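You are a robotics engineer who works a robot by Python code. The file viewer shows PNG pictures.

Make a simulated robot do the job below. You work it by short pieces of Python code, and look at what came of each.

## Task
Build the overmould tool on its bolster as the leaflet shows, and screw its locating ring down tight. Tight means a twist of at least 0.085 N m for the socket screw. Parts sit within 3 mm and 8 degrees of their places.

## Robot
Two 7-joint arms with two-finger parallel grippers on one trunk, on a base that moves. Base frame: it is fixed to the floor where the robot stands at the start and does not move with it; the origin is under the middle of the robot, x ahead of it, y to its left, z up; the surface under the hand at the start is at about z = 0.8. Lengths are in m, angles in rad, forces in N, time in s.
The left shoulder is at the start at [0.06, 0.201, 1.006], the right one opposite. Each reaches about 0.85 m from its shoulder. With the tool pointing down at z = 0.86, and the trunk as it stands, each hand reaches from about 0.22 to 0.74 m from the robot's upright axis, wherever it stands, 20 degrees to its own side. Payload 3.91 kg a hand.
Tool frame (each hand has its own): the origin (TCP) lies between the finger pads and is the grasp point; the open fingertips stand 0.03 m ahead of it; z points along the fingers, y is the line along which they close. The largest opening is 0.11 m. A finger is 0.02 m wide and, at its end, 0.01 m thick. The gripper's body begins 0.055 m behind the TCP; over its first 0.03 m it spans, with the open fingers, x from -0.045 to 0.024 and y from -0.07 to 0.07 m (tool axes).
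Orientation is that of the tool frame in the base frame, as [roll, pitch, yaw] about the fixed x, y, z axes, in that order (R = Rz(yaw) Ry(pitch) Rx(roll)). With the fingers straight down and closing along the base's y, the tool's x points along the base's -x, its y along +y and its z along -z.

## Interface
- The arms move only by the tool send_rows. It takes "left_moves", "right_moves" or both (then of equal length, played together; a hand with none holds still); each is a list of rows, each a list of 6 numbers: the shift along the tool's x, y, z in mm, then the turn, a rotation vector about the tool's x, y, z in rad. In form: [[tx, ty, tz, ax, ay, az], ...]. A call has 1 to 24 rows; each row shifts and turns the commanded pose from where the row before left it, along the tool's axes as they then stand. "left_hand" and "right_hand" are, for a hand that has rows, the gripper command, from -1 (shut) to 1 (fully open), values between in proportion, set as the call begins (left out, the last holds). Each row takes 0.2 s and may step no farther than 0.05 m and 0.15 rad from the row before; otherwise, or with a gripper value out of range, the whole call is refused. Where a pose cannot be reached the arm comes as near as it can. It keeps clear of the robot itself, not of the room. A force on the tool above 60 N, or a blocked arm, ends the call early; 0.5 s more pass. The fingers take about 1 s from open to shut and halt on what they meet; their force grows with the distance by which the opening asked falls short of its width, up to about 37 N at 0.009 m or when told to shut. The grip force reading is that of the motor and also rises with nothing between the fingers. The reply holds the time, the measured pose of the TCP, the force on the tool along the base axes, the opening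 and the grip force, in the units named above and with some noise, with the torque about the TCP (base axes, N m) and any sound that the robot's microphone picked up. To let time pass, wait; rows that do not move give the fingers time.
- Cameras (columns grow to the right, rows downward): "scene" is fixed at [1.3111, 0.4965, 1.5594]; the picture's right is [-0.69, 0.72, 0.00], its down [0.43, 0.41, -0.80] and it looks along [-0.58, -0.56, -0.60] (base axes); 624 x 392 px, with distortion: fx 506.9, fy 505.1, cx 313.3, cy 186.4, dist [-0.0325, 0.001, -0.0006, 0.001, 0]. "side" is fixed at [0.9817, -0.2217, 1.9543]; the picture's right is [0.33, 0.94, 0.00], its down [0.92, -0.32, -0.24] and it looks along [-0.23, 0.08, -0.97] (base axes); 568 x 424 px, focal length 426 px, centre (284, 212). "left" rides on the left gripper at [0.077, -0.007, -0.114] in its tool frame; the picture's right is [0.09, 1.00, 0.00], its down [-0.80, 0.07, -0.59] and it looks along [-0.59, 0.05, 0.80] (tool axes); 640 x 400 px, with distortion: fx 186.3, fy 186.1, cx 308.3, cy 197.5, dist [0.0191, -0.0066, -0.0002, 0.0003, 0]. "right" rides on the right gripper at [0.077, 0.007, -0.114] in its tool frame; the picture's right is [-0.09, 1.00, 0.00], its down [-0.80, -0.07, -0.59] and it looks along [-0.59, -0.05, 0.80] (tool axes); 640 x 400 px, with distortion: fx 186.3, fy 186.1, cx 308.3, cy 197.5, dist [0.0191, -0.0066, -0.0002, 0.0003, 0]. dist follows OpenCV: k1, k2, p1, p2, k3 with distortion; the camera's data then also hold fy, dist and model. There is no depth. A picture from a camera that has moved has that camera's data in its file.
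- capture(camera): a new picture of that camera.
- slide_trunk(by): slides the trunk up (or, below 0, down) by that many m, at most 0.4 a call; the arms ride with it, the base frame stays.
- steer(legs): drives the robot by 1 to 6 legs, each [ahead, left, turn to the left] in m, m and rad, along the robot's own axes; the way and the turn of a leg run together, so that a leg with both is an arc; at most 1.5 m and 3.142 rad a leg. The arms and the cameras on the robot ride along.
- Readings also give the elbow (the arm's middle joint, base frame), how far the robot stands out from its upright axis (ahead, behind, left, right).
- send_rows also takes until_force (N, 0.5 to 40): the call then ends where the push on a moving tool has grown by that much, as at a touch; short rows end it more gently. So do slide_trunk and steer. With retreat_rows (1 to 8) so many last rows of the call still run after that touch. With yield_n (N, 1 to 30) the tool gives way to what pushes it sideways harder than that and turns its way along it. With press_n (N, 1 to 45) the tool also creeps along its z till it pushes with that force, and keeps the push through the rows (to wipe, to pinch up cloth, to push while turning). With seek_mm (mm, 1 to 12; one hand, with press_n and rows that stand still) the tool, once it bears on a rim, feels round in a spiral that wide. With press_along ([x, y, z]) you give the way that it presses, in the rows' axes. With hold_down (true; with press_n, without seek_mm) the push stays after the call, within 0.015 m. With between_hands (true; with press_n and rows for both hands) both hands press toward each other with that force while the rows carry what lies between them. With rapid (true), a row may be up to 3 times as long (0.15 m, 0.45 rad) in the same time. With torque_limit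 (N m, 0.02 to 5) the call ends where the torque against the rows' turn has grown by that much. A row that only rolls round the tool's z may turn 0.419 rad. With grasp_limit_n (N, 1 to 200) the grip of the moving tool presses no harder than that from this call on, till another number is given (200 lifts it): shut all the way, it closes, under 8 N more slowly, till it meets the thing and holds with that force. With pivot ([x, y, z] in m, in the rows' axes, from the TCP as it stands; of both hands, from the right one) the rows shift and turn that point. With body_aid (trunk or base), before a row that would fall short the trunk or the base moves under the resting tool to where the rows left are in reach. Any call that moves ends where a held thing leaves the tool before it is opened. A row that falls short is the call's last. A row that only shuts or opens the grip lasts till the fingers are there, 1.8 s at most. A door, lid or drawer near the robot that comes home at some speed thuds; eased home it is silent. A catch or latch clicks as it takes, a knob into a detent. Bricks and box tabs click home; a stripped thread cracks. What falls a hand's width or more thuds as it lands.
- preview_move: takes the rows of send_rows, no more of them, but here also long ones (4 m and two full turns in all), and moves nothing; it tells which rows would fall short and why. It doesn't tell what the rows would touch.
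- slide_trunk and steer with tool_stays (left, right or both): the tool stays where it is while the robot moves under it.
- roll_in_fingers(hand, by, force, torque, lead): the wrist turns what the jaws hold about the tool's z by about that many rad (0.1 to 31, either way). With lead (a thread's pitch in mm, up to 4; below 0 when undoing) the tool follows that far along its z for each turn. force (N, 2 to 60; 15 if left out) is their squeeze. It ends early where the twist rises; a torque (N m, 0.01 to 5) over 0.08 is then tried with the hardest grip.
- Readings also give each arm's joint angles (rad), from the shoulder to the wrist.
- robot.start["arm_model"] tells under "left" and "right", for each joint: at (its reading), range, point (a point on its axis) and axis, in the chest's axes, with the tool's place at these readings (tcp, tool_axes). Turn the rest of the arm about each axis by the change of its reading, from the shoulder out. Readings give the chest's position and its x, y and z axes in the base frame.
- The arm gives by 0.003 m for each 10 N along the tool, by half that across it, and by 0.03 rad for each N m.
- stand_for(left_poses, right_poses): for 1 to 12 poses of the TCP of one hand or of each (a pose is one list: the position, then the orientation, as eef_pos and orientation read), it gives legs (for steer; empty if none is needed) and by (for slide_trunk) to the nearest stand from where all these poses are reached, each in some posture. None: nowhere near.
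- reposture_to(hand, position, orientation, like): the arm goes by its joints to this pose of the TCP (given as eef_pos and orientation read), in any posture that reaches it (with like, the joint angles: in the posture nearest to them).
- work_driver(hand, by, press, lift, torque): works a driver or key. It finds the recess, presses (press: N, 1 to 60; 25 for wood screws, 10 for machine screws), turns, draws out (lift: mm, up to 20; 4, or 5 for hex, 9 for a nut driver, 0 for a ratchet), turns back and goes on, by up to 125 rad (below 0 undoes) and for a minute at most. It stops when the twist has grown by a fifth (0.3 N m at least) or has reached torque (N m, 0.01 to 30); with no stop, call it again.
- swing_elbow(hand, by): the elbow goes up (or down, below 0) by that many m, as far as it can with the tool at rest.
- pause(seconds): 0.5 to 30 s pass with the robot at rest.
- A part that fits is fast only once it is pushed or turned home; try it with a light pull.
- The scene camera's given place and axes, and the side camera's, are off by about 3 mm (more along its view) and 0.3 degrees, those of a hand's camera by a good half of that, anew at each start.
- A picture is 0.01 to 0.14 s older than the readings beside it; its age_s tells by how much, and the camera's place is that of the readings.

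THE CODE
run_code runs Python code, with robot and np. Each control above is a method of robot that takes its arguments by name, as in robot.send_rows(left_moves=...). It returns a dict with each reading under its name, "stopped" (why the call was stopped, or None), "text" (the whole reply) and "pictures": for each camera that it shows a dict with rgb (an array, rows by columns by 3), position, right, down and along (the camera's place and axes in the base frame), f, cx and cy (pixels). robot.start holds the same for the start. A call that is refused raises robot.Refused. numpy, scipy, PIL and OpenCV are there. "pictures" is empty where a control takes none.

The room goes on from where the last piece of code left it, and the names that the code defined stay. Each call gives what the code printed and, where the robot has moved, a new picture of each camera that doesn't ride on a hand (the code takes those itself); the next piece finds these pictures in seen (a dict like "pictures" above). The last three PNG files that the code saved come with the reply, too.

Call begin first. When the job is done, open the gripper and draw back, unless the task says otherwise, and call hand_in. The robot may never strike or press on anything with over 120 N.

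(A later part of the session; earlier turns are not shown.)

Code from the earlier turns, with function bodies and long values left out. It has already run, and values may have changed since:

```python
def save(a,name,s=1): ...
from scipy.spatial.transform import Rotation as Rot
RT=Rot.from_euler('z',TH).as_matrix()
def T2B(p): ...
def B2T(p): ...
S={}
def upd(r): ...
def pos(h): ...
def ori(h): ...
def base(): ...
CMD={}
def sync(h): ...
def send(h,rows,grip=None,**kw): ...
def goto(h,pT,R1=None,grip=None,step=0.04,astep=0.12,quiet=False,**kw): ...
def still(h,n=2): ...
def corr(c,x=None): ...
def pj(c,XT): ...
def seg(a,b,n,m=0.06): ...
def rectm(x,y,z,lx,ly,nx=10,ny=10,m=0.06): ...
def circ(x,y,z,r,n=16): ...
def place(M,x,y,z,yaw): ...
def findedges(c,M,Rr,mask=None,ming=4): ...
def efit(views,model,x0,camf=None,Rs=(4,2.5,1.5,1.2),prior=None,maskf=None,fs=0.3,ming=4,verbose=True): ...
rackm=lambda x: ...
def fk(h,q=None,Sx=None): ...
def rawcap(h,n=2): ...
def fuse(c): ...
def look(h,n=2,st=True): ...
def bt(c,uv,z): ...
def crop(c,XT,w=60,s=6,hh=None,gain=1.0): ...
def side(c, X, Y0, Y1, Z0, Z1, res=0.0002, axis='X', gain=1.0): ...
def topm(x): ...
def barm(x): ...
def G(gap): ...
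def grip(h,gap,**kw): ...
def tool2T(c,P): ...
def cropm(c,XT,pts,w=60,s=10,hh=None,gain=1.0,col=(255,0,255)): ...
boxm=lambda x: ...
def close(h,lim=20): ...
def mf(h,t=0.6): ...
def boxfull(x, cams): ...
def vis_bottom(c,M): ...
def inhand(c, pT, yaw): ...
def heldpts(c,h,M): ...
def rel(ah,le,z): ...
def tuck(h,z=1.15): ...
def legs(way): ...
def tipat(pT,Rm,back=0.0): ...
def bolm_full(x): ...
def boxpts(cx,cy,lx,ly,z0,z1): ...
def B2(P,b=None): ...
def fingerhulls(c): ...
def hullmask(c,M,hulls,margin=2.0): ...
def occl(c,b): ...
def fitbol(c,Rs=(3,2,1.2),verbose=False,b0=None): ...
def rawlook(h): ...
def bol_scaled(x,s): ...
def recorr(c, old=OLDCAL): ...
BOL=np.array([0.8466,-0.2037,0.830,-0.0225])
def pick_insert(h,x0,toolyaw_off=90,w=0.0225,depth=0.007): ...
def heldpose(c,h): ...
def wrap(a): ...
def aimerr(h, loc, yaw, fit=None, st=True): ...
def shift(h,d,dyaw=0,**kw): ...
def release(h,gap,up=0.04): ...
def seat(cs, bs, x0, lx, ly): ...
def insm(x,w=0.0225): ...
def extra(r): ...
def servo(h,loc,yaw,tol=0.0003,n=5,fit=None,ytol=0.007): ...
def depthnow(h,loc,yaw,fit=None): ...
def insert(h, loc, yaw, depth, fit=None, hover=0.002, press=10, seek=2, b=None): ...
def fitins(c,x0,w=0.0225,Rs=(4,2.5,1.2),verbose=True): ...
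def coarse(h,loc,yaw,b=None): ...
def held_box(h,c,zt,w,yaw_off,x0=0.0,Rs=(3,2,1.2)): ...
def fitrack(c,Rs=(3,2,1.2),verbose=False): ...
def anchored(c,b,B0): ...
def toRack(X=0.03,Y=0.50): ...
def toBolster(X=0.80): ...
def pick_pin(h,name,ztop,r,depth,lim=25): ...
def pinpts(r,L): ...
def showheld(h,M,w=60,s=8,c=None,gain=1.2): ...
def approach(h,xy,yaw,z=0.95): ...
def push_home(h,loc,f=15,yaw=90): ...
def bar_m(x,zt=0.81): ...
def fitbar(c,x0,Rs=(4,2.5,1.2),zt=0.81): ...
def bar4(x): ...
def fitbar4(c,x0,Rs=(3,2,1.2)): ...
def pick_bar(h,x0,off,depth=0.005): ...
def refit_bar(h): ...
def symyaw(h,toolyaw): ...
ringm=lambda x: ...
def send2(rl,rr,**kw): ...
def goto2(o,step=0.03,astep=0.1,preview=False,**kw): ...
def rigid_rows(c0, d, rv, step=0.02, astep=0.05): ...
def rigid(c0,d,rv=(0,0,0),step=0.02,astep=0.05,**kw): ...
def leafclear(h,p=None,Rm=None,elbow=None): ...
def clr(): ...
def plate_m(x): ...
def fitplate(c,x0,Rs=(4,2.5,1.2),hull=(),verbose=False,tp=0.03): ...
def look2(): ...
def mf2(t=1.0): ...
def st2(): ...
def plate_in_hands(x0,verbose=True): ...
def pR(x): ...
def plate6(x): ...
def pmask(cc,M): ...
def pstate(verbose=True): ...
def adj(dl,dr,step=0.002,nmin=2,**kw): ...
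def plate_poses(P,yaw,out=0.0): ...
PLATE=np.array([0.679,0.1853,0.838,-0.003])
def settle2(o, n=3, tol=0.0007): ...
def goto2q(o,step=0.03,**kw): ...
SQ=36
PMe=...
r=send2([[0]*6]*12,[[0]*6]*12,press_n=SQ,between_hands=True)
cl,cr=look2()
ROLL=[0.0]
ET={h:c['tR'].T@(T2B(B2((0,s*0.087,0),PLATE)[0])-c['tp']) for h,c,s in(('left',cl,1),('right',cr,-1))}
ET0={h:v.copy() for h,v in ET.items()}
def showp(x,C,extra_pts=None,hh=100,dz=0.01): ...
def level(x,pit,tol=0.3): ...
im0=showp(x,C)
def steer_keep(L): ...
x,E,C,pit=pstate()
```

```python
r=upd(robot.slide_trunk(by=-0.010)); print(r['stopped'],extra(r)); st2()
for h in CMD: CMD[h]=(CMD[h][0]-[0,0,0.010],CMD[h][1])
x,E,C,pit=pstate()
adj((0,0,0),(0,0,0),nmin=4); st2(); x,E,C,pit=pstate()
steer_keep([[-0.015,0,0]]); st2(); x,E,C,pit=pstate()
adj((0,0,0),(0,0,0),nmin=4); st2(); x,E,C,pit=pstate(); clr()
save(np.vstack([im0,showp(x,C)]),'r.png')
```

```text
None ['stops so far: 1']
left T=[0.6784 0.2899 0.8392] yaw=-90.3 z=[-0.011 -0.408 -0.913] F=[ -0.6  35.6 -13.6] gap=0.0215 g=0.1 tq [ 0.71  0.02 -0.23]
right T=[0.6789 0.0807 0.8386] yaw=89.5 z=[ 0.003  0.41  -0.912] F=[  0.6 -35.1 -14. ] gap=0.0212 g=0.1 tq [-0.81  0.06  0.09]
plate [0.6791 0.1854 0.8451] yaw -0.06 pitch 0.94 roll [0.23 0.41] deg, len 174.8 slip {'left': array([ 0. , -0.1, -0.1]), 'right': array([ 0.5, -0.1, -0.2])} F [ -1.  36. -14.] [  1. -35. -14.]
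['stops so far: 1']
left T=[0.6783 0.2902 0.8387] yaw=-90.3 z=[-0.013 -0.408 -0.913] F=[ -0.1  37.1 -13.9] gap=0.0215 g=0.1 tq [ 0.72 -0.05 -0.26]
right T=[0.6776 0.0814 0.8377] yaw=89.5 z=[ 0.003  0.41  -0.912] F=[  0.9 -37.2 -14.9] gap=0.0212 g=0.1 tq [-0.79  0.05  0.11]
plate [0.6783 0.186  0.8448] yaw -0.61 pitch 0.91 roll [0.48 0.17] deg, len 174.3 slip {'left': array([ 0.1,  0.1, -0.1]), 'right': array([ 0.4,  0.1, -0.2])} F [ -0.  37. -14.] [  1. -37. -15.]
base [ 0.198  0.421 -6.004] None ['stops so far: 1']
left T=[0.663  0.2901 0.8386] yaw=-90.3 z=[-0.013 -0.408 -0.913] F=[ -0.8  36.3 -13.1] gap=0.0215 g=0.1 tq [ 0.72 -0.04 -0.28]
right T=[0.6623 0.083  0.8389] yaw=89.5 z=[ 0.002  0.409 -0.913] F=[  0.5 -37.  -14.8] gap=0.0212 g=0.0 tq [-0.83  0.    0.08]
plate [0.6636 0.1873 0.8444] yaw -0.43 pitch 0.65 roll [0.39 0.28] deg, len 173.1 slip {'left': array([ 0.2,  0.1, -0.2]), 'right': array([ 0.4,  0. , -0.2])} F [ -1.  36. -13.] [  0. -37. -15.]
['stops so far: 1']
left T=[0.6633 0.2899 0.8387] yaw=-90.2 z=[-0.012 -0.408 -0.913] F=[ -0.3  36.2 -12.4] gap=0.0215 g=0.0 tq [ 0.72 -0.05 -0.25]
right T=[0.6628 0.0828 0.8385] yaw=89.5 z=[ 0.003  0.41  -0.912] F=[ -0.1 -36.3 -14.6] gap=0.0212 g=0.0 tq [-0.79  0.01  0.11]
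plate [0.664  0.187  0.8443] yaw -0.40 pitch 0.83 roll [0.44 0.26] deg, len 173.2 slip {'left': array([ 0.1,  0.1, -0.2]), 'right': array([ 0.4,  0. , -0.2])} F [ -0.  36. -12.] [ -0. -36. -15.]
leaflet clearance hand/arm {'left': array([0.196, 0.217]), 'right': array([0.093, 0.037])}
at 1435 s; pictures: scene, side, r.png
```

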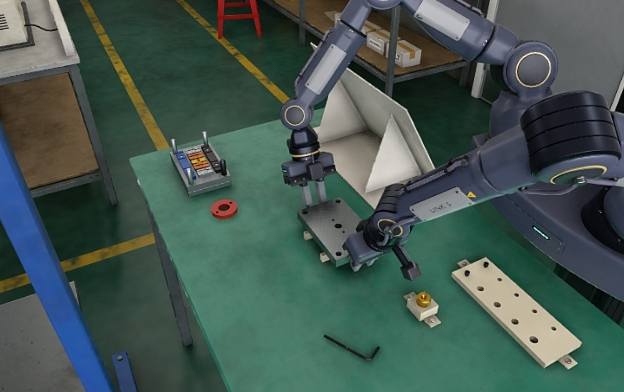

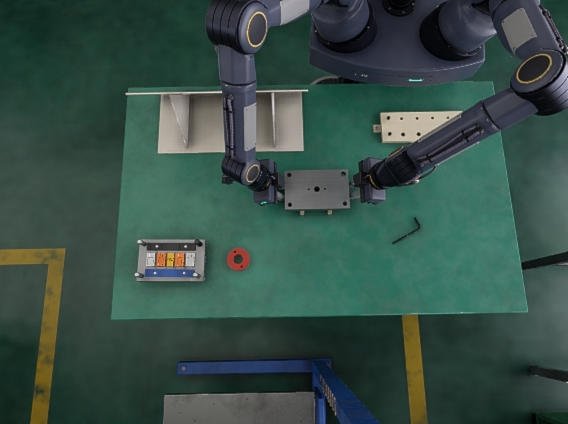

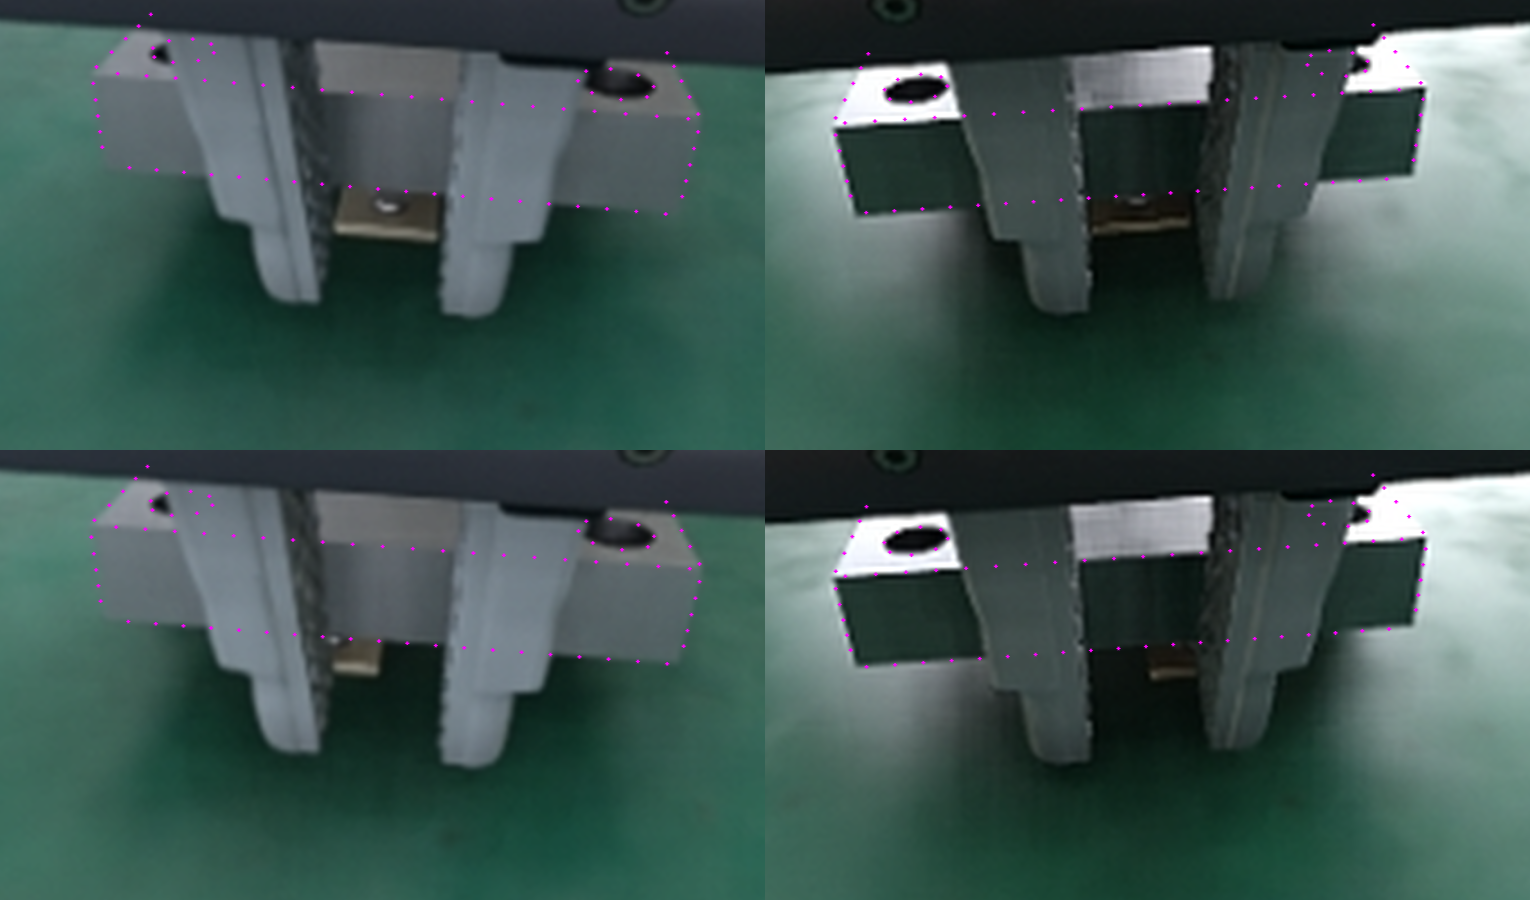

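```python
def pcheck(x,pit):
    sl=max(np.linalg.norm(ET[h]-ET0[h]) for h in ET); w=-(S['left_force'][2]+S['right_force'][2])
    assert sl<0.003 and 23<w<33 and abs(pit)<0.06 and abs(ROLL[0])<0.04,(sl,w,pit,ROLL)
def carry(P,yaw,seg=0.05,aseg=0.15,step=0.008,verbose=True,tol=0.002):
    P=np.array(P,float)
    for i in range(30):
        x,E,C,pit=pstate(verbose); pcheck(x,pit)
        d=P-x[:3]; da=wrap(yaw-x[3])
        if np.linalg.norm(d)<tol and abs(da)<0.012 and abs(pit)<0.012: break
        k=min(1,seg/(np.linalg.norm(d)+1e-9),aseg/(abs(da)+1e-9))
        R=rigid_rows(x[:3],d*k,np.array([0,0,da*k if abs(da)>0.008 else 0]),step,0.02)
        n=len(R['left']); dz=-0.174*pit*0.8
        for h,s in(('left',1),('right',-1)):
            cz=CMD[h][1].T@np.array([0,0,s*dz/2*1000/n])
            R[h]=[[w[0]+cz[0],w[1]+cz[1],w[2]+cz[2]]+w[3:] for w in R[h]]+[[0]*6]
        r=send2(R['left'],R['right'],press_n=SQ,between_hands=True); assert not r['stopped']
    return x,E,C,pit
x,E,C,pit=carry((0.675,0.20,0.90),0,seg=0.03,tol=0.004); clr()
x,E,C,pit=carry((0.675,0.30,0.94),0,tol=0.004); clr()
x,E,C,pit=carry((0.63,0.45,0.95),np.radians(-3),tol=0.004); clr(); st2()
save(np.vstack([im0,showp(x,C)]),'r.png')
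```

```text
plate [0.664  0.1869 0.8443] yaw -0.38 pitch 0.81 roll [0.42 0.27] deg, len 173.0 slip {'left': array([ 0.1,  0.1, -0.1]), 'right': array([ 0.4,  0. , -0.2])} F [ -0.  36. -12.] [ -0. -36. -15.]
plate [0.6701 0.1947 0.873 ] yaw -0.60 pitch 0.17 roll [0.57 0.15] deg, len 173.3 slip {'left': array([ 0.3,  0.2, -0.2]), 'right': array([ 0.1,  0.2, -0. ])} F [  0.  35. -13.] [  1. -36. -14.]
plate [0.6748 0.1999 0.9005] yaw 0.08 pitch 0.07 roll [0.38 0.06] deg, len 173.0 slip {'left': array([ 0.3,  0.1, -0.2]), 'right': array([ 0. ,  0.1, -0.1])} F [ -0.  37. -14.] [  1. -36. -14.]
leaflet clearance hand/arm {'left': array([0.193, 0.228]), 'right': array([0.12 , 0.069])}
plate [0.6748 0.1999 0.9005] yaw 0.10 pitch 0.04 roll [0.39 0.07] deg, len 172.9 slip {'left': array([ 0.2,  0.1, -0.1]), 'right': array([ 0. ,  0.1, -0.1])} F [ -0.  37. -14.] [  1. -36. -14.]
plate [0.6744 0.2462 0.9185] yaw 0.10 pitch 0.04 roll [ 0.29 -0.  ] deg, len 174.8 slip {'left': array([ 0.2,  0.1, -0.3]), 'right': array([-0. ,  0.1, -0. ])} F [ -1.  36. -14.] [ -0. -36. -13.]
plate [0.6745 0.2926 0.9375] yaw 0.12 pitch 1.00 roll [0.47 0.14] deg, len 175.1 slip {'left': array([-0.1,  0.2, -0. ]), 'right': array([ 0.2,  0.1, -0.1])} F [ -1.  37. -14.] [  0. -35. -14.]
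plate [0.6752 0.302  0.9401] yaw -0.10 pitch 0.20 roll [ 0.57 -0.08] deg, len 175.3 slip {'left': array([ 0.3,  0.3, -0.3]), 'right': array([-0.1,  0.3,  0.1])} F [  1.  36. -13.] [ -0. -35. -14.]
leaflet clearance hand/arm {'left': array([0.263, 0.318]), 'right': array([0.111, 0.096])}
plate [0.6752 0.302  0.9401] yaw -0.13 pitch 0.20 roll [ 0.6  -0.09] deg, len 175.3 slip {'left': array([ 0.3,  0.4, -0.3]), 'right': array([-0.1,  0.3,  0.1])} F [  1.  36. -13.] [ -0. -35. -14.]
plate [0.6611 0.3484 0.9429] yaw -0.40 pitch 0.63 roll [0.57 0.25] deg, len 173.9 slip {'left': array([ 0. ,  0.3, -0.2]), 'right': array([ 0.2,  0. , -0.1])} F [  0.  38. -13.] [ -0. -38. -14.]
plate [0.6469 0.3968 0.9469] yaw -1.76 pitch -0.15 roll [0.77 0.47] deg, len 173.9 slip {'left': array([ 0.1,  0.2, -0.2]), 'right': array([-0.1,  0.1, -0. ])} F [  1.  38. -14.] [ -1. -37. -14.]
plate [0.6302 0.4439 0.9499] yaw -3.42 pitch 0.93 roll [1.19 0.58] deg, len 173.5 slip {'left': array([-0.2,  0.6, -0. ]), 'right': array([ 0.2,  0.2, -0.1])} F [  1.  35. -12.] [ -1. -35. -14.]
plate [0.6305 0.4511 0.9499] yaw -2.45 pitch -0.03 roll [0.75 1.09] deg, len 173.6 slip {'left': array([-0. ,  0.1, -0. ]), 'right': array([-0.1, -0.2, -0. ])} F [  1.  37. -14.] [ -1. -36. -13.]
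leaflet clearance hand/arm {'left': array([0.392, 0.444]), 'right': array([0.109, 0.098])}
left T=[0.633  0.5547 0.9431] yaw=-92.6 z=[-0.027 -0.423 -0.906] F=[  0.8  36.8 -14.3] gap=0.0215 g=0.0 tq [ 0.75  0.12 -0.15]
right T=[0.6255 0.3467 0.9447] yaw=86.9 z=[ 0.017  0.417 -0.909] F=[ -0.7 -35.9 -13.1] gap=0.0212 g=0.0 tq [-0.83 -0.12 -0.01]
at 1448 s; pictures: scene, side, r.png
```

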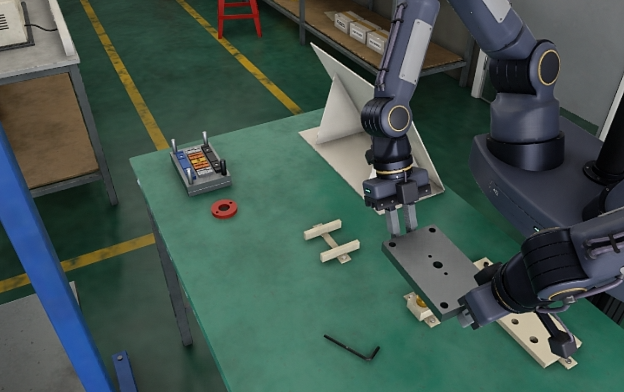

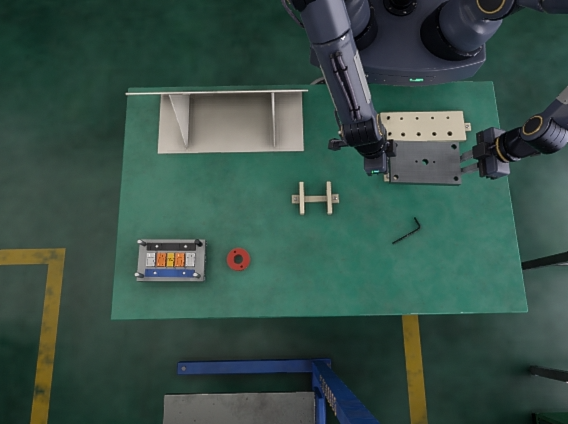

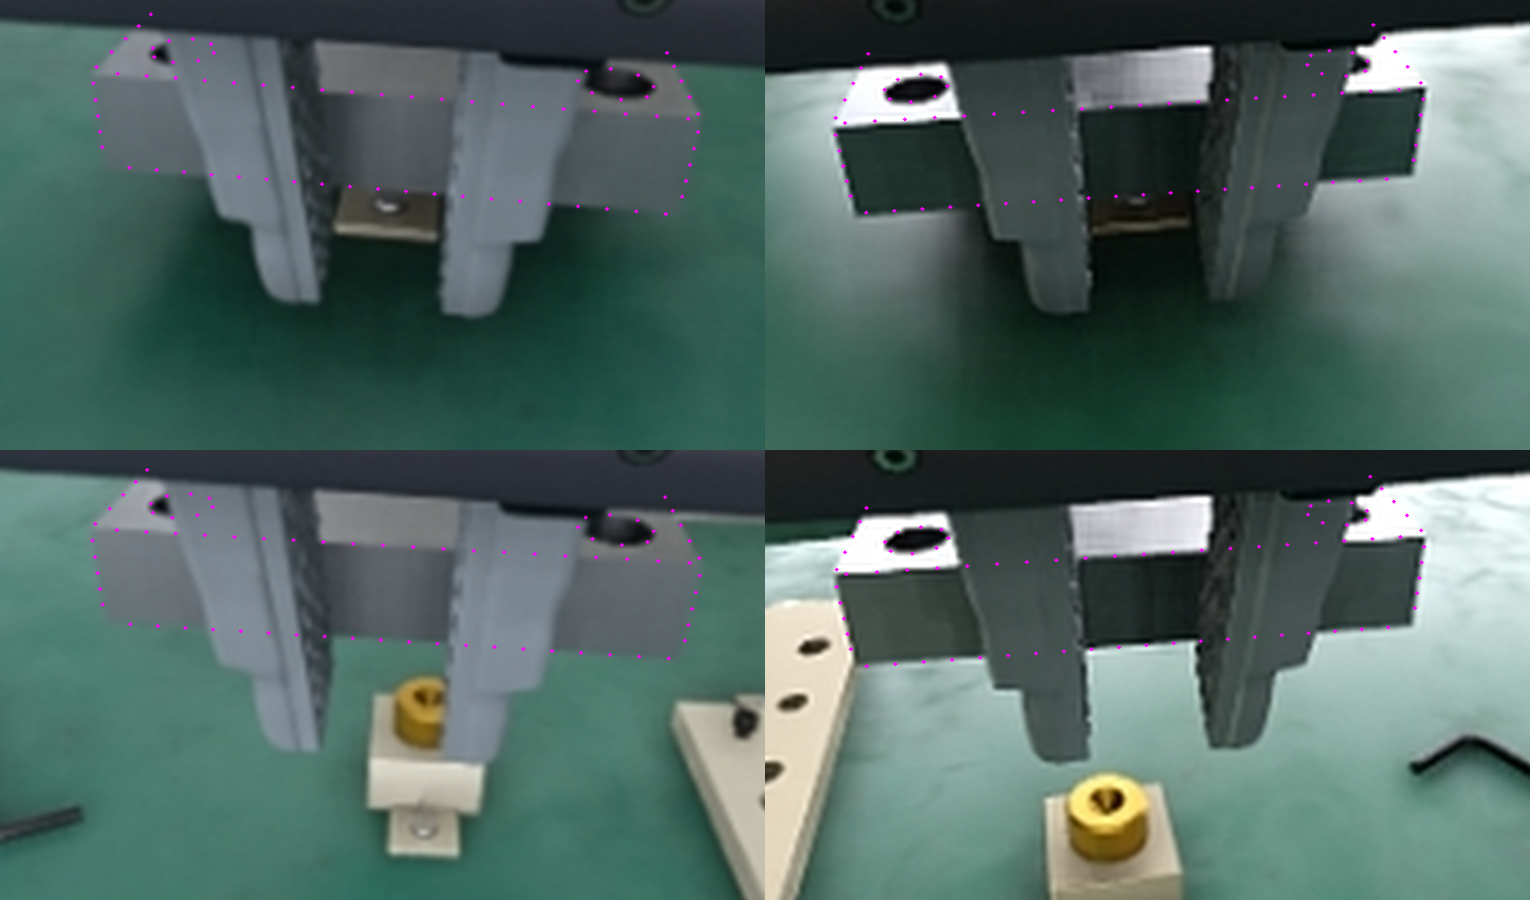

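```python
bk=T2B([-np.cos(np.radians(base()[2])),-np.sin(np.radians(base()[2])),0])
print([round(leafclear('right',pos('right')+bk*s,ori('right')),3) for s in np.arange(0,0.45,0.04)])
assert min(leafclear('right',pos('right')+bk*s,ori('right')) for s in np.arange(0,0.45,0.02))>0.025
steer_keep([[-0.12,0,0]]); x,E,C,pit=pstate(); pcheck(x,pit); clr()
steer_keep([[-0.30,0,0]]); x,E,C,pit=pstate(); pcheck(x,pit); clr()
steer_keep([[0,0,float(np.radians(-base()[2]))]]); x,E,C,pit=pstate(); pcheck(x,pit); print(S['stands out'])
save(showp(x,C),'r.png')
```

```text
[np.float64(0.109), np.float64(0.082), np.float64(0.058), np.float64(0.049), np.float64(0.052), np.float64(0.06), np.float64(0.083), np.float64(0.109), np.float64(0.137), np.float64(0.167), np.float64(0.199), np.float64(0.232)]
base [ 0.08   0.432 -6.119] None ['stops so far: 1']
plate [0.5127 0.4648 0.9495] yaw -2.87 pitch -0.34 roll [0.87 0.76] deg, len 173.8 slip {'left': array([-0. ,  0.3,  0.1]), 'right': array([-0.1, -0.1,  0. ])} F [  1.  37. -14.] [  0. -37. -14.]
leaflet clearance hand/arm {'left': array([0.397, 0.441]), 'right': array([0.05 , 0.068])}
base [-0.215  0.465 -6.119] None ['stops so far: 1']
plate [0.2134 0.4945 0.9498] yaw -3.04 pitch -0.32 roll [0.87 0.84] deg, len 174.8 slip {'left': array([ 0.1,  0.2, -0.1]), 'right': array([-0.1, -0. , -0. ])} F [  0.  37. -15.] [ -1. -37. -14.]
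leaflet clearance hand/arm {'left': array([0.441, 0.53 ]), 'right': array([0.216, 0.26 ])}
base [-0.218  0.465 -0.045] None ['stops so far: 1']
plate [0.2077 0.5413 0.9501] yaw 2.89 pitch -0.32 roll [1.05 0.6 ] deg, len 173.5 slip {'left': array([ 0.2,  0.4, -0.3]), 'right': array([-0.1,  0.1, -0.1])} F [ -3.  37. -14.] [  3. -36. -13.]
[0.49, 0.287, 0.493, 0.307]
at 1454 s; pictures: scene, side, r.png
```

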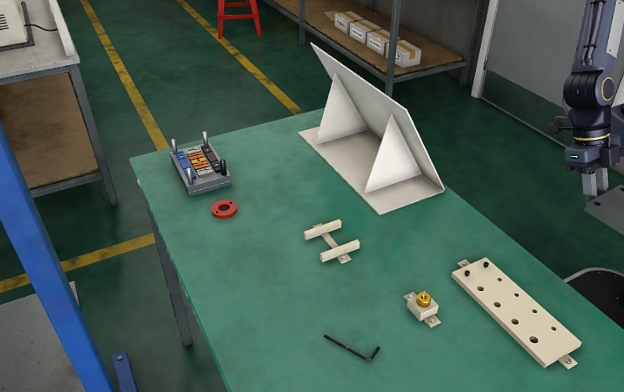

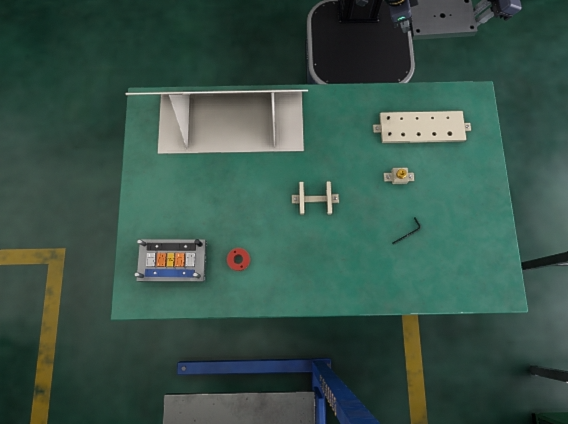

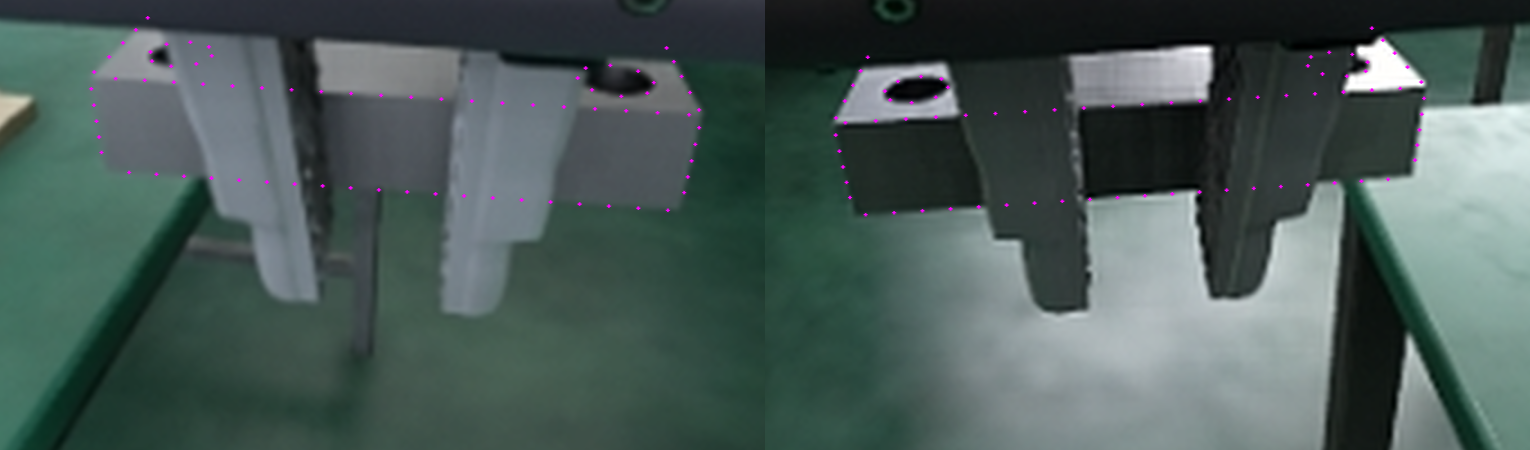

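```python
def leg_to(X,Y):
    b=base(); a=np.radians(b[2]); d=np.array([X-b[0],Y-b[1]])
    steer_keep([[float(d@[np.cos(a),np.sin(a)]),float(d@[-np.sin(a),np.cos(a)]),0]])
    x,E,C,pit=pstate(); pcheck(x,pit); clr(); return x,E,C,pit
def turn_to(hd):
    steer_keep([[0,0,float(np.radians(hd-base()[2]))]])
    x,E,C,pit=pstate(); pcheck(x,pit); clr(); return x,E,C,pit
for Y in(0.05,-0.40,-0.83): leg_to(-0.22,Y)
for X in(0.15,0.50): leg_to(X,-0.83)
print(B2T(S['left_elbow']),B2T(S['right_elbow']))
turn_to(15); x,E,C,pit=turn_to(30)
print(B2T(S['left_elbow']),B2T(S['right_elbow']),S['stands out'])
save(showp(x,C),'r.png')
```

```text
base [-0.217  0.048  0.241] None ['stops so far: 1']
plate [0.2062 0.1265 0.9502] yaw 2.91 pitch -0.06 roll [1.08 0.56] deg, len 174.5 slip {'left': array([ 0.2,  0.4, -0.3]), 'right': array([-0. ,  0.1, -0.1])} F [ -3.  37. -14.] [  3. -36. -13.]
leaflet clearance hand/arm {'left': array([0.165, 0.27 ]), 'right': array([0.141, 0.211])}
base [-0.224 -0.402 -0.16 ] None ['stops so far: 1']
plate [ 0.2017 -0.3226  0.95  ] yaw 3.28 pitch -0.14 roll [0.89 0.83] deg, len 174.3 slip {'left': array([ 0.3,  0.3, -0.3]), 'right': array([ 0.1, -0.1, -0.2])} F [ -3.  37. -14.] [  3. -37. -14.]
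leaflet clearance hand/arm {'left': array([0.157, 0.231]), 'right': array([0.209, 0.313])}
base [-0.216 -0.829  0.241] None ['stops so far: 1']
plate [ 0.2077 -0.7479  0.9497] yaw 3.28 pitch -0.18 roll [1.03 0.72] deg, len 173.9 slip {'left': array([ 0.3,  0.5, -0.3]), 'right': array([-0. ,  0.1, -0.1])} F [ -2.  34. -14.] [  3. -38. -13.]
leaflet clearance hand/arm {'left': array([0.32 , 0.357]), 'right': array([0.589, 0.67 ])}
base [ 0.151 -0.829  0.241] None ['stops so far: 1']
plate [ 0.5747 -0.749   0.9496] yaw 3.17 pitch -0.37 roll [1.06 0.72] deg, len 174.7 slip {'left': array([ 0.3,  0.4, -0.3]), 'right': array([ 0. ,  0. , -0.3])} F [ -4.  36. -14.] [  3. -37. -15.]
leaflet clearance hand/arm {'left': array([0.237, 0.213]), 'right': array([0.58 , 0.625])}
base [ 0.5   -0.828  0.527] None ['stops so far: 1']
plate [ 0.9292 -0.746   0.9496] yaw 3.14 pitch -0.05 roll [1.21 0.58] deg, len 173.9 slip {'left': array([ 0.2,  0.6, -0.3]), 'right': array([-0. ,  0.1, -0.1])} F [ -3.  37. -14.] [  3. -36. -14.]
leaflet clearance hand/arm {'left': array([0.437, 0.274]), 'right': array([0.685, 0.71 ])}
[ 0.7266 -0.4153  1.334 ] [ 0.7915 -1.0715  1.3758]
base [ 0.503 -0.825 15.081] None ['stops so far: 1']
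plate [ 0.8942 -0.6415  0.95  ] yaw 17.70 pitch -0.46 roll [1.23 0.45] deg, len 174.2 slip {'left': array([ 0.3,  0.6, -0.3]), 'right': array([-0.1,  0.2, -0.1])} F [-12.  34. -15.] [ 12. -34. -14.]
leaflet clearance hand/arm {'left': array([0.316, 0.22 ]), 'right': array([0.603, 0.663])}
base [ 0.503 -0.827 29.806] None ['stops so far: 1']
plate [ 0.8346 -0.5495  0.9501] yaw 32.67 pitch -0.22 roll [0.95 0.77] deg, len 174.1 slip {'left': array([ 0.1,  0.5, -0.2]), 'right': array([-0. ,  0. , -0.2])} F [-21.  30. -14.] [ 21. -30. -14.]
leaflet clearance hand/arm {'left': array([0.197, 0.162]), 'right': array([0.518, 0.57 ])}
[ 0.4943 -0.36    1.335 ] [ 0.8747 -0.8971  1.3766] [0.49, 0.287, 0.493, 0.309]
at 1522 s; pictures: scene, side, r.png
```

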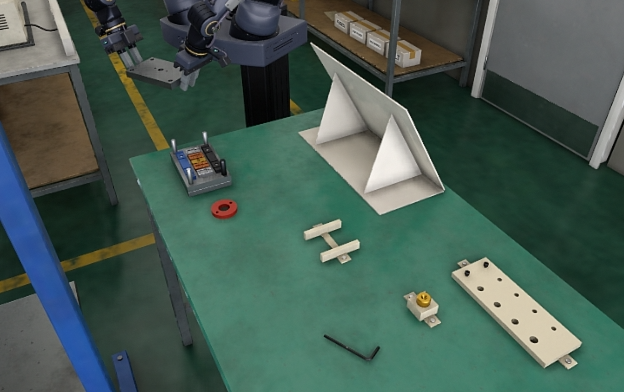

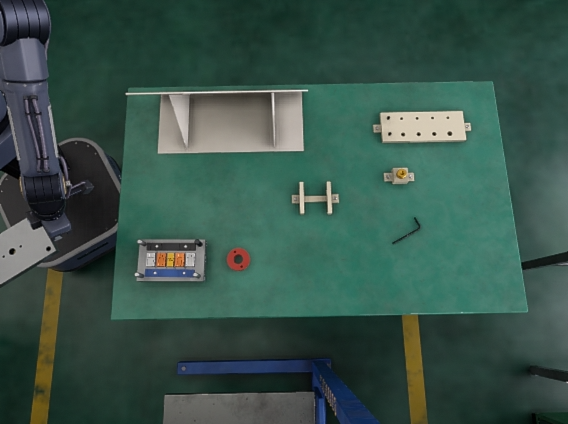

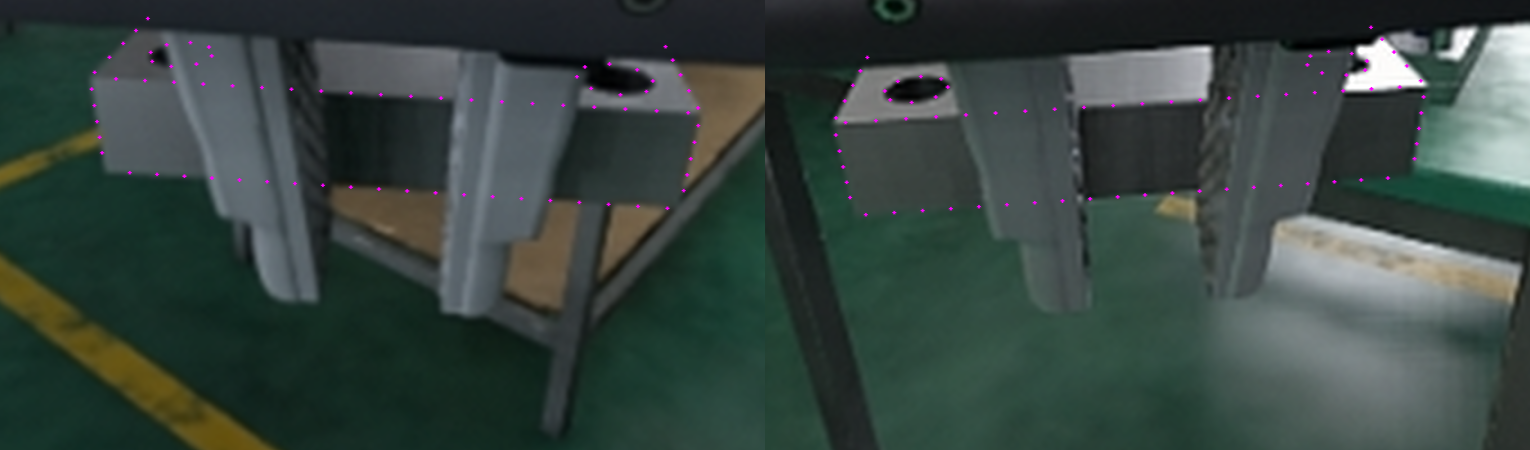

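```python
leg_to(0.59,-0.83); x,E,C,pit=leg_to(0.585,-0.695)
print(B2T(S['left_elbow']),B2T(S['right_elbow']))
def prev_plate(x,path):
    R={'left':[],'right':[]}; cur={h:CMD[h] for h in CMD}; c0=x[:3].copy(); y0=x[3]
    for P,yaw in path:
        Q=Rot.from_euler('z',yaw-y0).as_matrix()
        for h in R:
            p0,R0=cur[h]; p1=T2B(P)+Q@(p0-T2B(c0)); R1=Q@R0
            R[h].append([float(v) for v in np.r_[R0.T@(p1-p0)*1000,Rot.from_matrix(R0.T@R1).as_rotvec()]]); cur[h]=(p1,R1)
        c0=np.array(P); y0=yaw
    print(robot.preview_move(left_moves=R['left'],right_moves=R['right'])['text'])
mid=lambda t:(x[:3]+(np.r_[BOL[:2],0.95]-x[:3])*t,x[3]+(BOL[3]-x[3])*t)
prev_plate(x,[mid(t) for t in np.linspace(0.1,1,10)]+[(np.r_[BOL[:2],z],BOL[3]) for z in(0.92,0.89,0.855)]+[(np.r_[BOL[:2]+[0.005,0.025],0.855],BOL[3])])
```

```text
base [ 0.591 -0.83  29.748] None ['stops so far: 1']
plate [ 0.9196 -0.5538  0.9492] yaw 32.40 pitch 0.20 roll [1.13 0.7 ] deg, len 174.4 slip {'left': array([ 0.2,  0.5, -0.4]), 'right': array([-0. ,  0.2, -0.1])} F [-21.  31. -14.] [ 21. -30. -14.]
leaflet clearance hand/arm {'left': array([0.271, 0.208]), 'right': array([0.577, 0.634])}
base [ 0.58  -0.699 29.634] None ['stops so far: 1']
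plate [ 0.9125 -0.4188  0.9498] yaw 32.97 pitch -0.11 roll [0.85 0.9 ] deg, len 173.8 slip {'left': array([ 0.1,  0.3, -0.2]), 'right': array([-0. , -0.1, -0.1])} F [-21.  30. -13.] [ 21. -30. -13.]
leaflet clearance hand/arm {'left': array([0.243, 0.128]), 'right': array([0.488, 0.55 ])}
[ 0.5741 -0.2237  1.3343] [ 0.9509 -0.7676  1.3776]
every row is in reach
at 1530 s; pictures: scene, side
```

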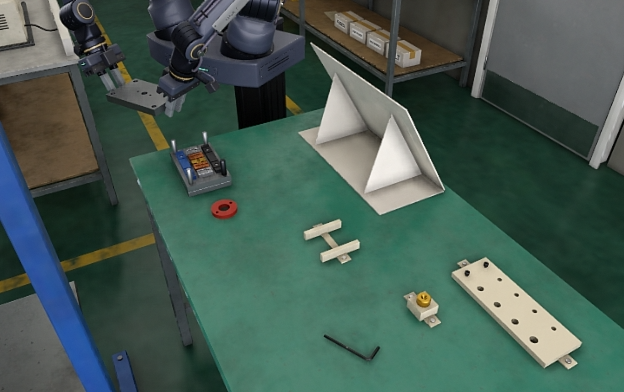

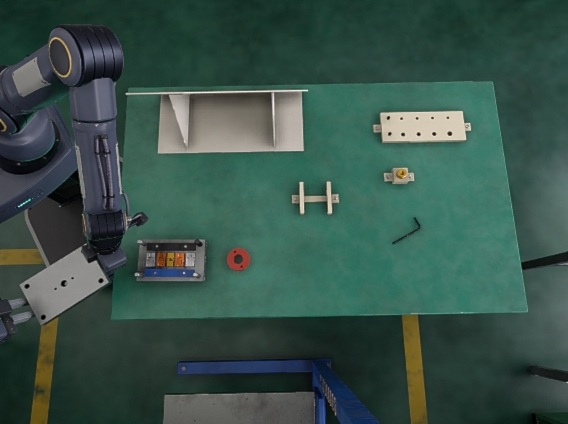

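```python
x0=x.copy()
for t in(0.33,0.66,1.0):
    x,E,C,pit=carry(x0[:3]+(np.r_[BOL[:2],0.95]-x0[:3])*t,x0[3]+(BOL[3]-x0[3])*t,tol=0.005,verbose=False)
    pstate(); clr(); print(B2T(S['left_elbow'])); assert leafclear('left',elbow=S['left_elbow'])[1]>0.04
x,E,C,pit=carry(np.r_[BOL[:2],0.905],BOL[3],seg=0.025,tol=0.002); clr(); st2()
pil=np.vstack([place(circ(a*0.042,s*0.074,z,0.007 if (a,s)==(-1,1) else 0.006,10),*BOL) for a in(1,-1) for s in(1,-1) for z in(0.0,0.042)]+[place(rectm(0,0,0,0.11,0.174,10,10),*BOL)])
save(showp(x,C,pil,130,0.025),'r.png')
```

```text
Traceback (most recent call last):
  File "code91", line 4, in <module>
    x,E,C,pit=carry(x0[:3]+(np.r_[BOL[:2],0.95]-x0[:3])*t,x0[3]+(BOL[3]-x0[3])*t,tol=0.005,verbose=False)
              ~~~~~^^^^^^^^^^^^^^^^^^^^^^^^^^^^^^^^^^^^^^^^^^^^^^^^^^^^^^^^^^^^^^^^^^^^^^^^^^^^^^^^^^^^^^
  File "code87", line 8, in carry
    x,E,C,pit=pstate(verbose); pcheck(x,pit)
                               ~~~~~~^^^^^^^
  File "code87", line 4, in pcheck
    assert sl<0.003 and 23<w<33 and abs(pit)<0.06 and abs(ROLL[0])<0.04,(sl,w,pit,ROLL)
           ^^^^^^^^^^^^^^^^^^^^^^^^^^^^^^^^^^^^^^^^^^^^^^^^^^^^^^^^^^^^
AssertionError: (np.float64(0.003275832982343858), 26.4, np.float64(0.005311968772496418), [np.float64(0.014845583832225277)])
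at 1530 s; pictures: none, as the robot has not moved
```

```python
print({h:(ET[h]-ET0[h])*1000 for h in ET})
for k in range(3):
    ET={h:v.copy() for h,v in ET0.items()}; x,E,C,pit=pstate()
save(np.vstack([im0,showp(x,C)]),'r.png')
```

```text
{'left': array([ 1.8077, -1.2057, -2.4514]), 'right': array([ 0.1145, -0.2896, -0.2466])}
plate [ 0.9126 -0.4188  0.9498] yaw 32.99 pitch -0.11 roll [0.81 0.94] deg, len 173.8 slip {'left': array([ 0.1,  0.3, -0.2]), 'right': array([-0. , -0.1, -0.1])} F [-21.  30. -13.] [ 21. -30. -13.]
plate [ 0.9114 -0.4181  0.9505] yaw 33.55 pitch 0.31 roll [0.53 1.16] deg, len 176.6 slip {'left': array([ 1.8, -1.2, -2.5]), 'right': array([ 0.1, -0.3, -0.2])} F [-21.  30. -13.] [ 21. -30. -13.]
plate [ 0.9114 -0.4181  0.9506] yaw 33.54 pitch 0.30 roll [0.53 1.15] deg, len 176.6 slip {'left': array([ 1.8, -1.2, -2.5]), 'right': array([ 0.1, -0.3, -0.2])} F [-21.  30. -13.] [ 21. -30. -13.]
at 1530 s; pictures: r.png
```

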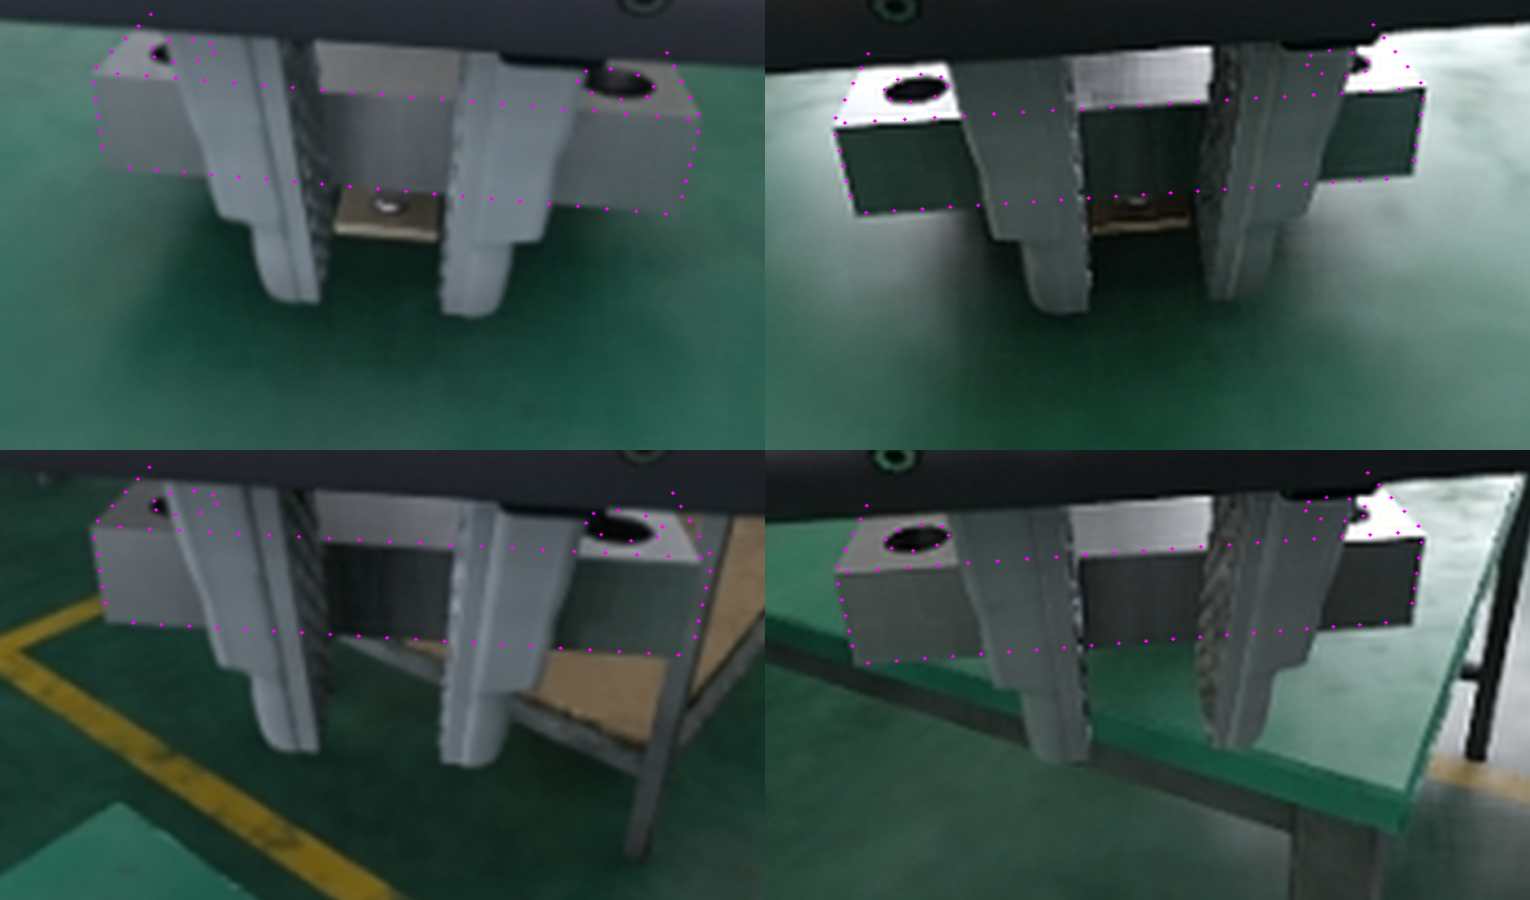

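```python
def inl(c,M,mask):
    q,n,ok=findedges(c,M,1.2,mask); r=((pj(c,M[ok,:3])-q[ok])*n[ok]).sum(1); return (np.abs(r)<0.5).sum()/max(1,mask.sum())
def pstate(verbose=True):
    cl,cr=look2(); C={'left':cl,'right':cr}
    E={h:tool2T(C[h],ET[h])[0] for h in C}; Q={}
    for it in range(2):
        d=E['left']-E['right']; yaw=np.arctan2(-d[0],d[1]); pit=np.arctan2(d[2],np.hypot(d[0],d[1]))
        def ang(roll): 
            v=Rot.from_euler('z',yaw).apply([pit,roll,0]); return np.r_[yaw,v[:2]]
        rolls=[]
        for h,s in(('left',1),('right',-1)):
            def model(y): a=ang(y[3]); return plate6(np.r_[y[:3]-pR(np.r_[0,0,0,a])@[0,s*0.087,0],a])
            y=efit([C[h]],model,np.r_[E[h],ROLL[0]],maskf=pmask,Rs=(1.5,1.2) if it==0 else (1.2,),prior=[0.002,0.002,0.002,0.05],verbose=False); E[h]=y[:3]; rolls.append(y[3])
            Q[h]=inl(C[h],model(y),pmask(C[h],model(y)))
        ROLL[0]=np.mean(rolls)
    d=E['left']-E['right']; yaw=np.arctan2(-d[0],d[1]); pit=np.arctan2(d[2],np.hypot(d[0],d[1]))
    for h in C: ET[h]=C[h]['tR'].T@(T2B(E[h])-C[h]['tp'])
    x=np.r_[(E['left']+E['right'])/2,ang(ROLL[0])]
    if verbose: print('plate',x[:3].round(4),'yaw %.2f pitch %.2f roll %s len %.1f'%(np.degrees(yaw),np.degrees(pit),np.degrees(rolls).round(2),np.linalg.norm(d)*1000),'slip',[((ET[h]-ET0[h])*1000).round(1) for h in C],'F',B2T(S['left_force']).round(0),B2T(S['right_force']).round(0),'q',np.round(list(Q.values()),2))
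    assert min(Q.values())>0.45,Q
    return x,E,C,pit
ET={h:v.copy() for h,v in ET0.items()}; ROLL[0]=np.radians(0.85); x,E,C,pit=pstate(); x0=x.copy()
for t in(0.33,0.66,1.0):
    x,E,C,pit=carry(x0[:3]+(np.r_[BOL[:2],0.95]-x0[:3])*t,x0[3]+(BOL[3]-x0[3])*t,tol=0.005,verbose=False)
    pstate(); clr(); print(B2T(S['left_elbow'])); assert leafclear('left',elbow=S['left_elbow'])[1]>0.04
x,E,C,pit=carry(np.r_[BOL[:2],0.905],BOL[3],seg=0.025,tol=0.002); clr(); st2()
pil=np.vstack([place(circ(a*0.042,s*0.074,z,0.007 if (a,s)==(-1,1) else 0.006,10),*BOL) for a in(1,-1) for s in(1,-1) for z in(0.0,0.042)]+[place(rectm(0,0,0,0.11,0.174,10,10),*BOL)])
save(showp(x,C,pil,130,0.025),'r.png')
```

```text
plate [ 0.9126 -0.4188  0.9498] yaw 32.98 pitch -0.12 roll [0.82 0.93] len 173.8 slip [array([ 0.1,  0.3, -0.1]), array([-0. , -0.1, -0.1])] F [-21.  30. -13.] [ 21. -30. -13.] q [0.99 0.94]
plate [ 0.8896 -0.3477  0.9507] yaw 21.48 pitch -0.00 roll [1.8  0.81] len 174.0 slip [array([ 0.2,  0.8, -0.2]), array([-0.1,  0. , -0.1])] F [-17.  30. -14.] [ 17. -29. -15.] q [0.97 0.94]
leaflet clearance hand/arm {'left': array([0.254, 0.112]), 'right': array([0.412, 0.475])}
[ 0.556  -0.2049  1.3063]
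plate [ 0.8698 -0.2757  0.9493] yaw 10.47 pitch 0.24 roll [2.56 1.92] len 173.2 slip [array([0.3, 0.7, 0.1]), array([-0.1, -0.6, -0.2])] F [-13.  34. -13.] [ 13. -33. -15.] q [0.9  0.96]
leaflet clearance hand/arm {'left': array([0.265, 0.094]), 'right': array([0.344, 0.398])}
[ 0.5669 -0.1889  1.2723]
Traceback (most recent call last):
  File "code93", line 25, in <module>
    x,E,C,pit=carry(x0[:3]+(np.r_[BOL[:2],0.95]-x0[:3])*t,x0[3]+(BOL[3]-x0[3])*t,tol=0.005,verbose=False)
              ~~~~~^^^^^^^^^^^^^^^^^^^^^^^^^^^^^^^^^^^^^^^^^^^^^^^^^^^^^^^^^^^^^^^^^^^^^^^^^^^^^^^^^^^^^^
  File "code87", line 8, in carry
    x,E,C,pit=pstate(verbose); pcheck(x,pit)
                               ~~~~~~^^^^^^^
  File "code87", line 4, in pcheck
    assert sl<0.003 and 23<w<33 and abs(pit)<0.06 and abs(ROLL[0])<0.04,(sl,w,pit,ROLL)
           ^^^^^^^^^^^^^^^^^^^^^^^^^^^^^^^^^^^^^^^^^^^^^^^^^^^^^^^^^^^^
AssertionError: (np.float64(0.0015733373972275921), 27.5, np.float64(0.007457555812362714), [np.float64(0.0749435811777976)])
at 1538 s; pictures: scene, side
```

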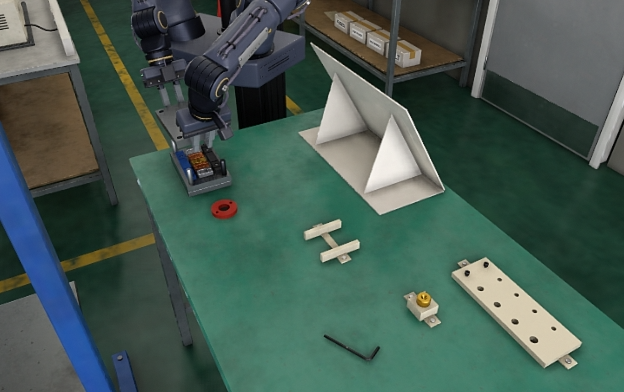

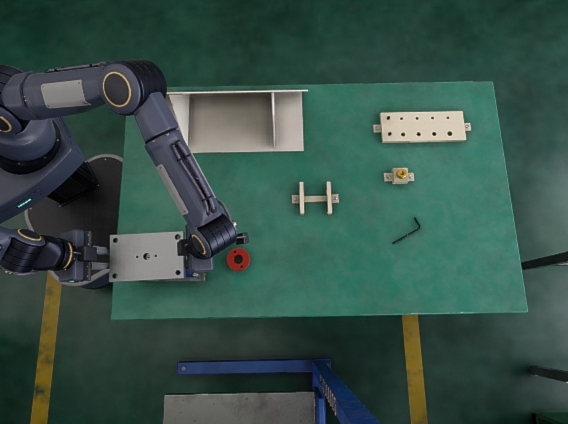

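```python
x,E,C,pit=pstate(); st2()
def hand_vs_plate(x):
    o={}
    for h,s in(('left',1),('right',-1)):
        Rm=RT.T@ori(h); yax=Rot.from_euler('z',-x[3]).apply(Rm[:,1])*s   # closing axis in the plate's heading
        o[h]=(np.arctan2(yax[1],yax[0]),-np.arcsin(yax[2]))
        Rq=RT.T@CMD[h][1]; yq=Rot.from_euler('z',-x[3]).apply(Rq[:,1])*s
        print(h,'yaw-plate %.2f roll %.2f'%tuple(np.degrees(o[h])),'| tracked cmd: yaw %.2f roll %.2f'%(np.degrees(np.arctan2(yq[1],yq[0])),np.degrees(-np.arcsin(yq[2]))),'cmd-meas',((B2T(CMD[h][0])-B2T(pos(h)))*1000).round(1))
    return o
hv=hand_vs_plate(x); print(S['left_joint angles'],S['right_joint angles'])
save(np.vstack([im0,showp(x,C)]),'r.png')
```

```text
plate [ 0.8528 -0.2306  0.9502] yaw 1.33 pitch 0.42 roll [4.58 3.99] len 174.2 slip [array([-0.1,  1.3,  0.9]), array([-0.3, -1.3, -0.6])] F [ -8.  35. -13.] [  8. -35. -15.] q [0.98 0.94]
left T=[ 0.8471 -0.1263  0.946 ] yaw=-85.1 z=[ 0.032 -0.417 -0.909] F=[ -8.   35.2 -12.6] gap=0.0223 g=1.9 tq [ 0.71 -0.06 -0.63]
right T=[ 0.855  -0.336   0.9444] yaw=94.2 z=[-0.043  0.395 -0.918] F=[  7.9 -34.9 -14.9] gap=0.0223 g=2.9 tq [-0.86  0.08 -0.63]
left yaw-plate 3.53 roll 0.19 | tracked cmd: yaw 3.61 roll 0.00 cmd-meas [-0.7 -4.4  2. ]
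right yaw-plate 2.83 roll 0.87 | tracked cmd: yaw 3.61 roll -0.00 cmd-meas [10.4 -6.4 10.5]
[0.775, 0.944, 0.682, 1.18, -0.559, 1.384, -2.08] [-0.908, 1.033, -0.248, 1.655, 0.351, 0.351, -0.681]
at 1538 s; pictures: r.png
```

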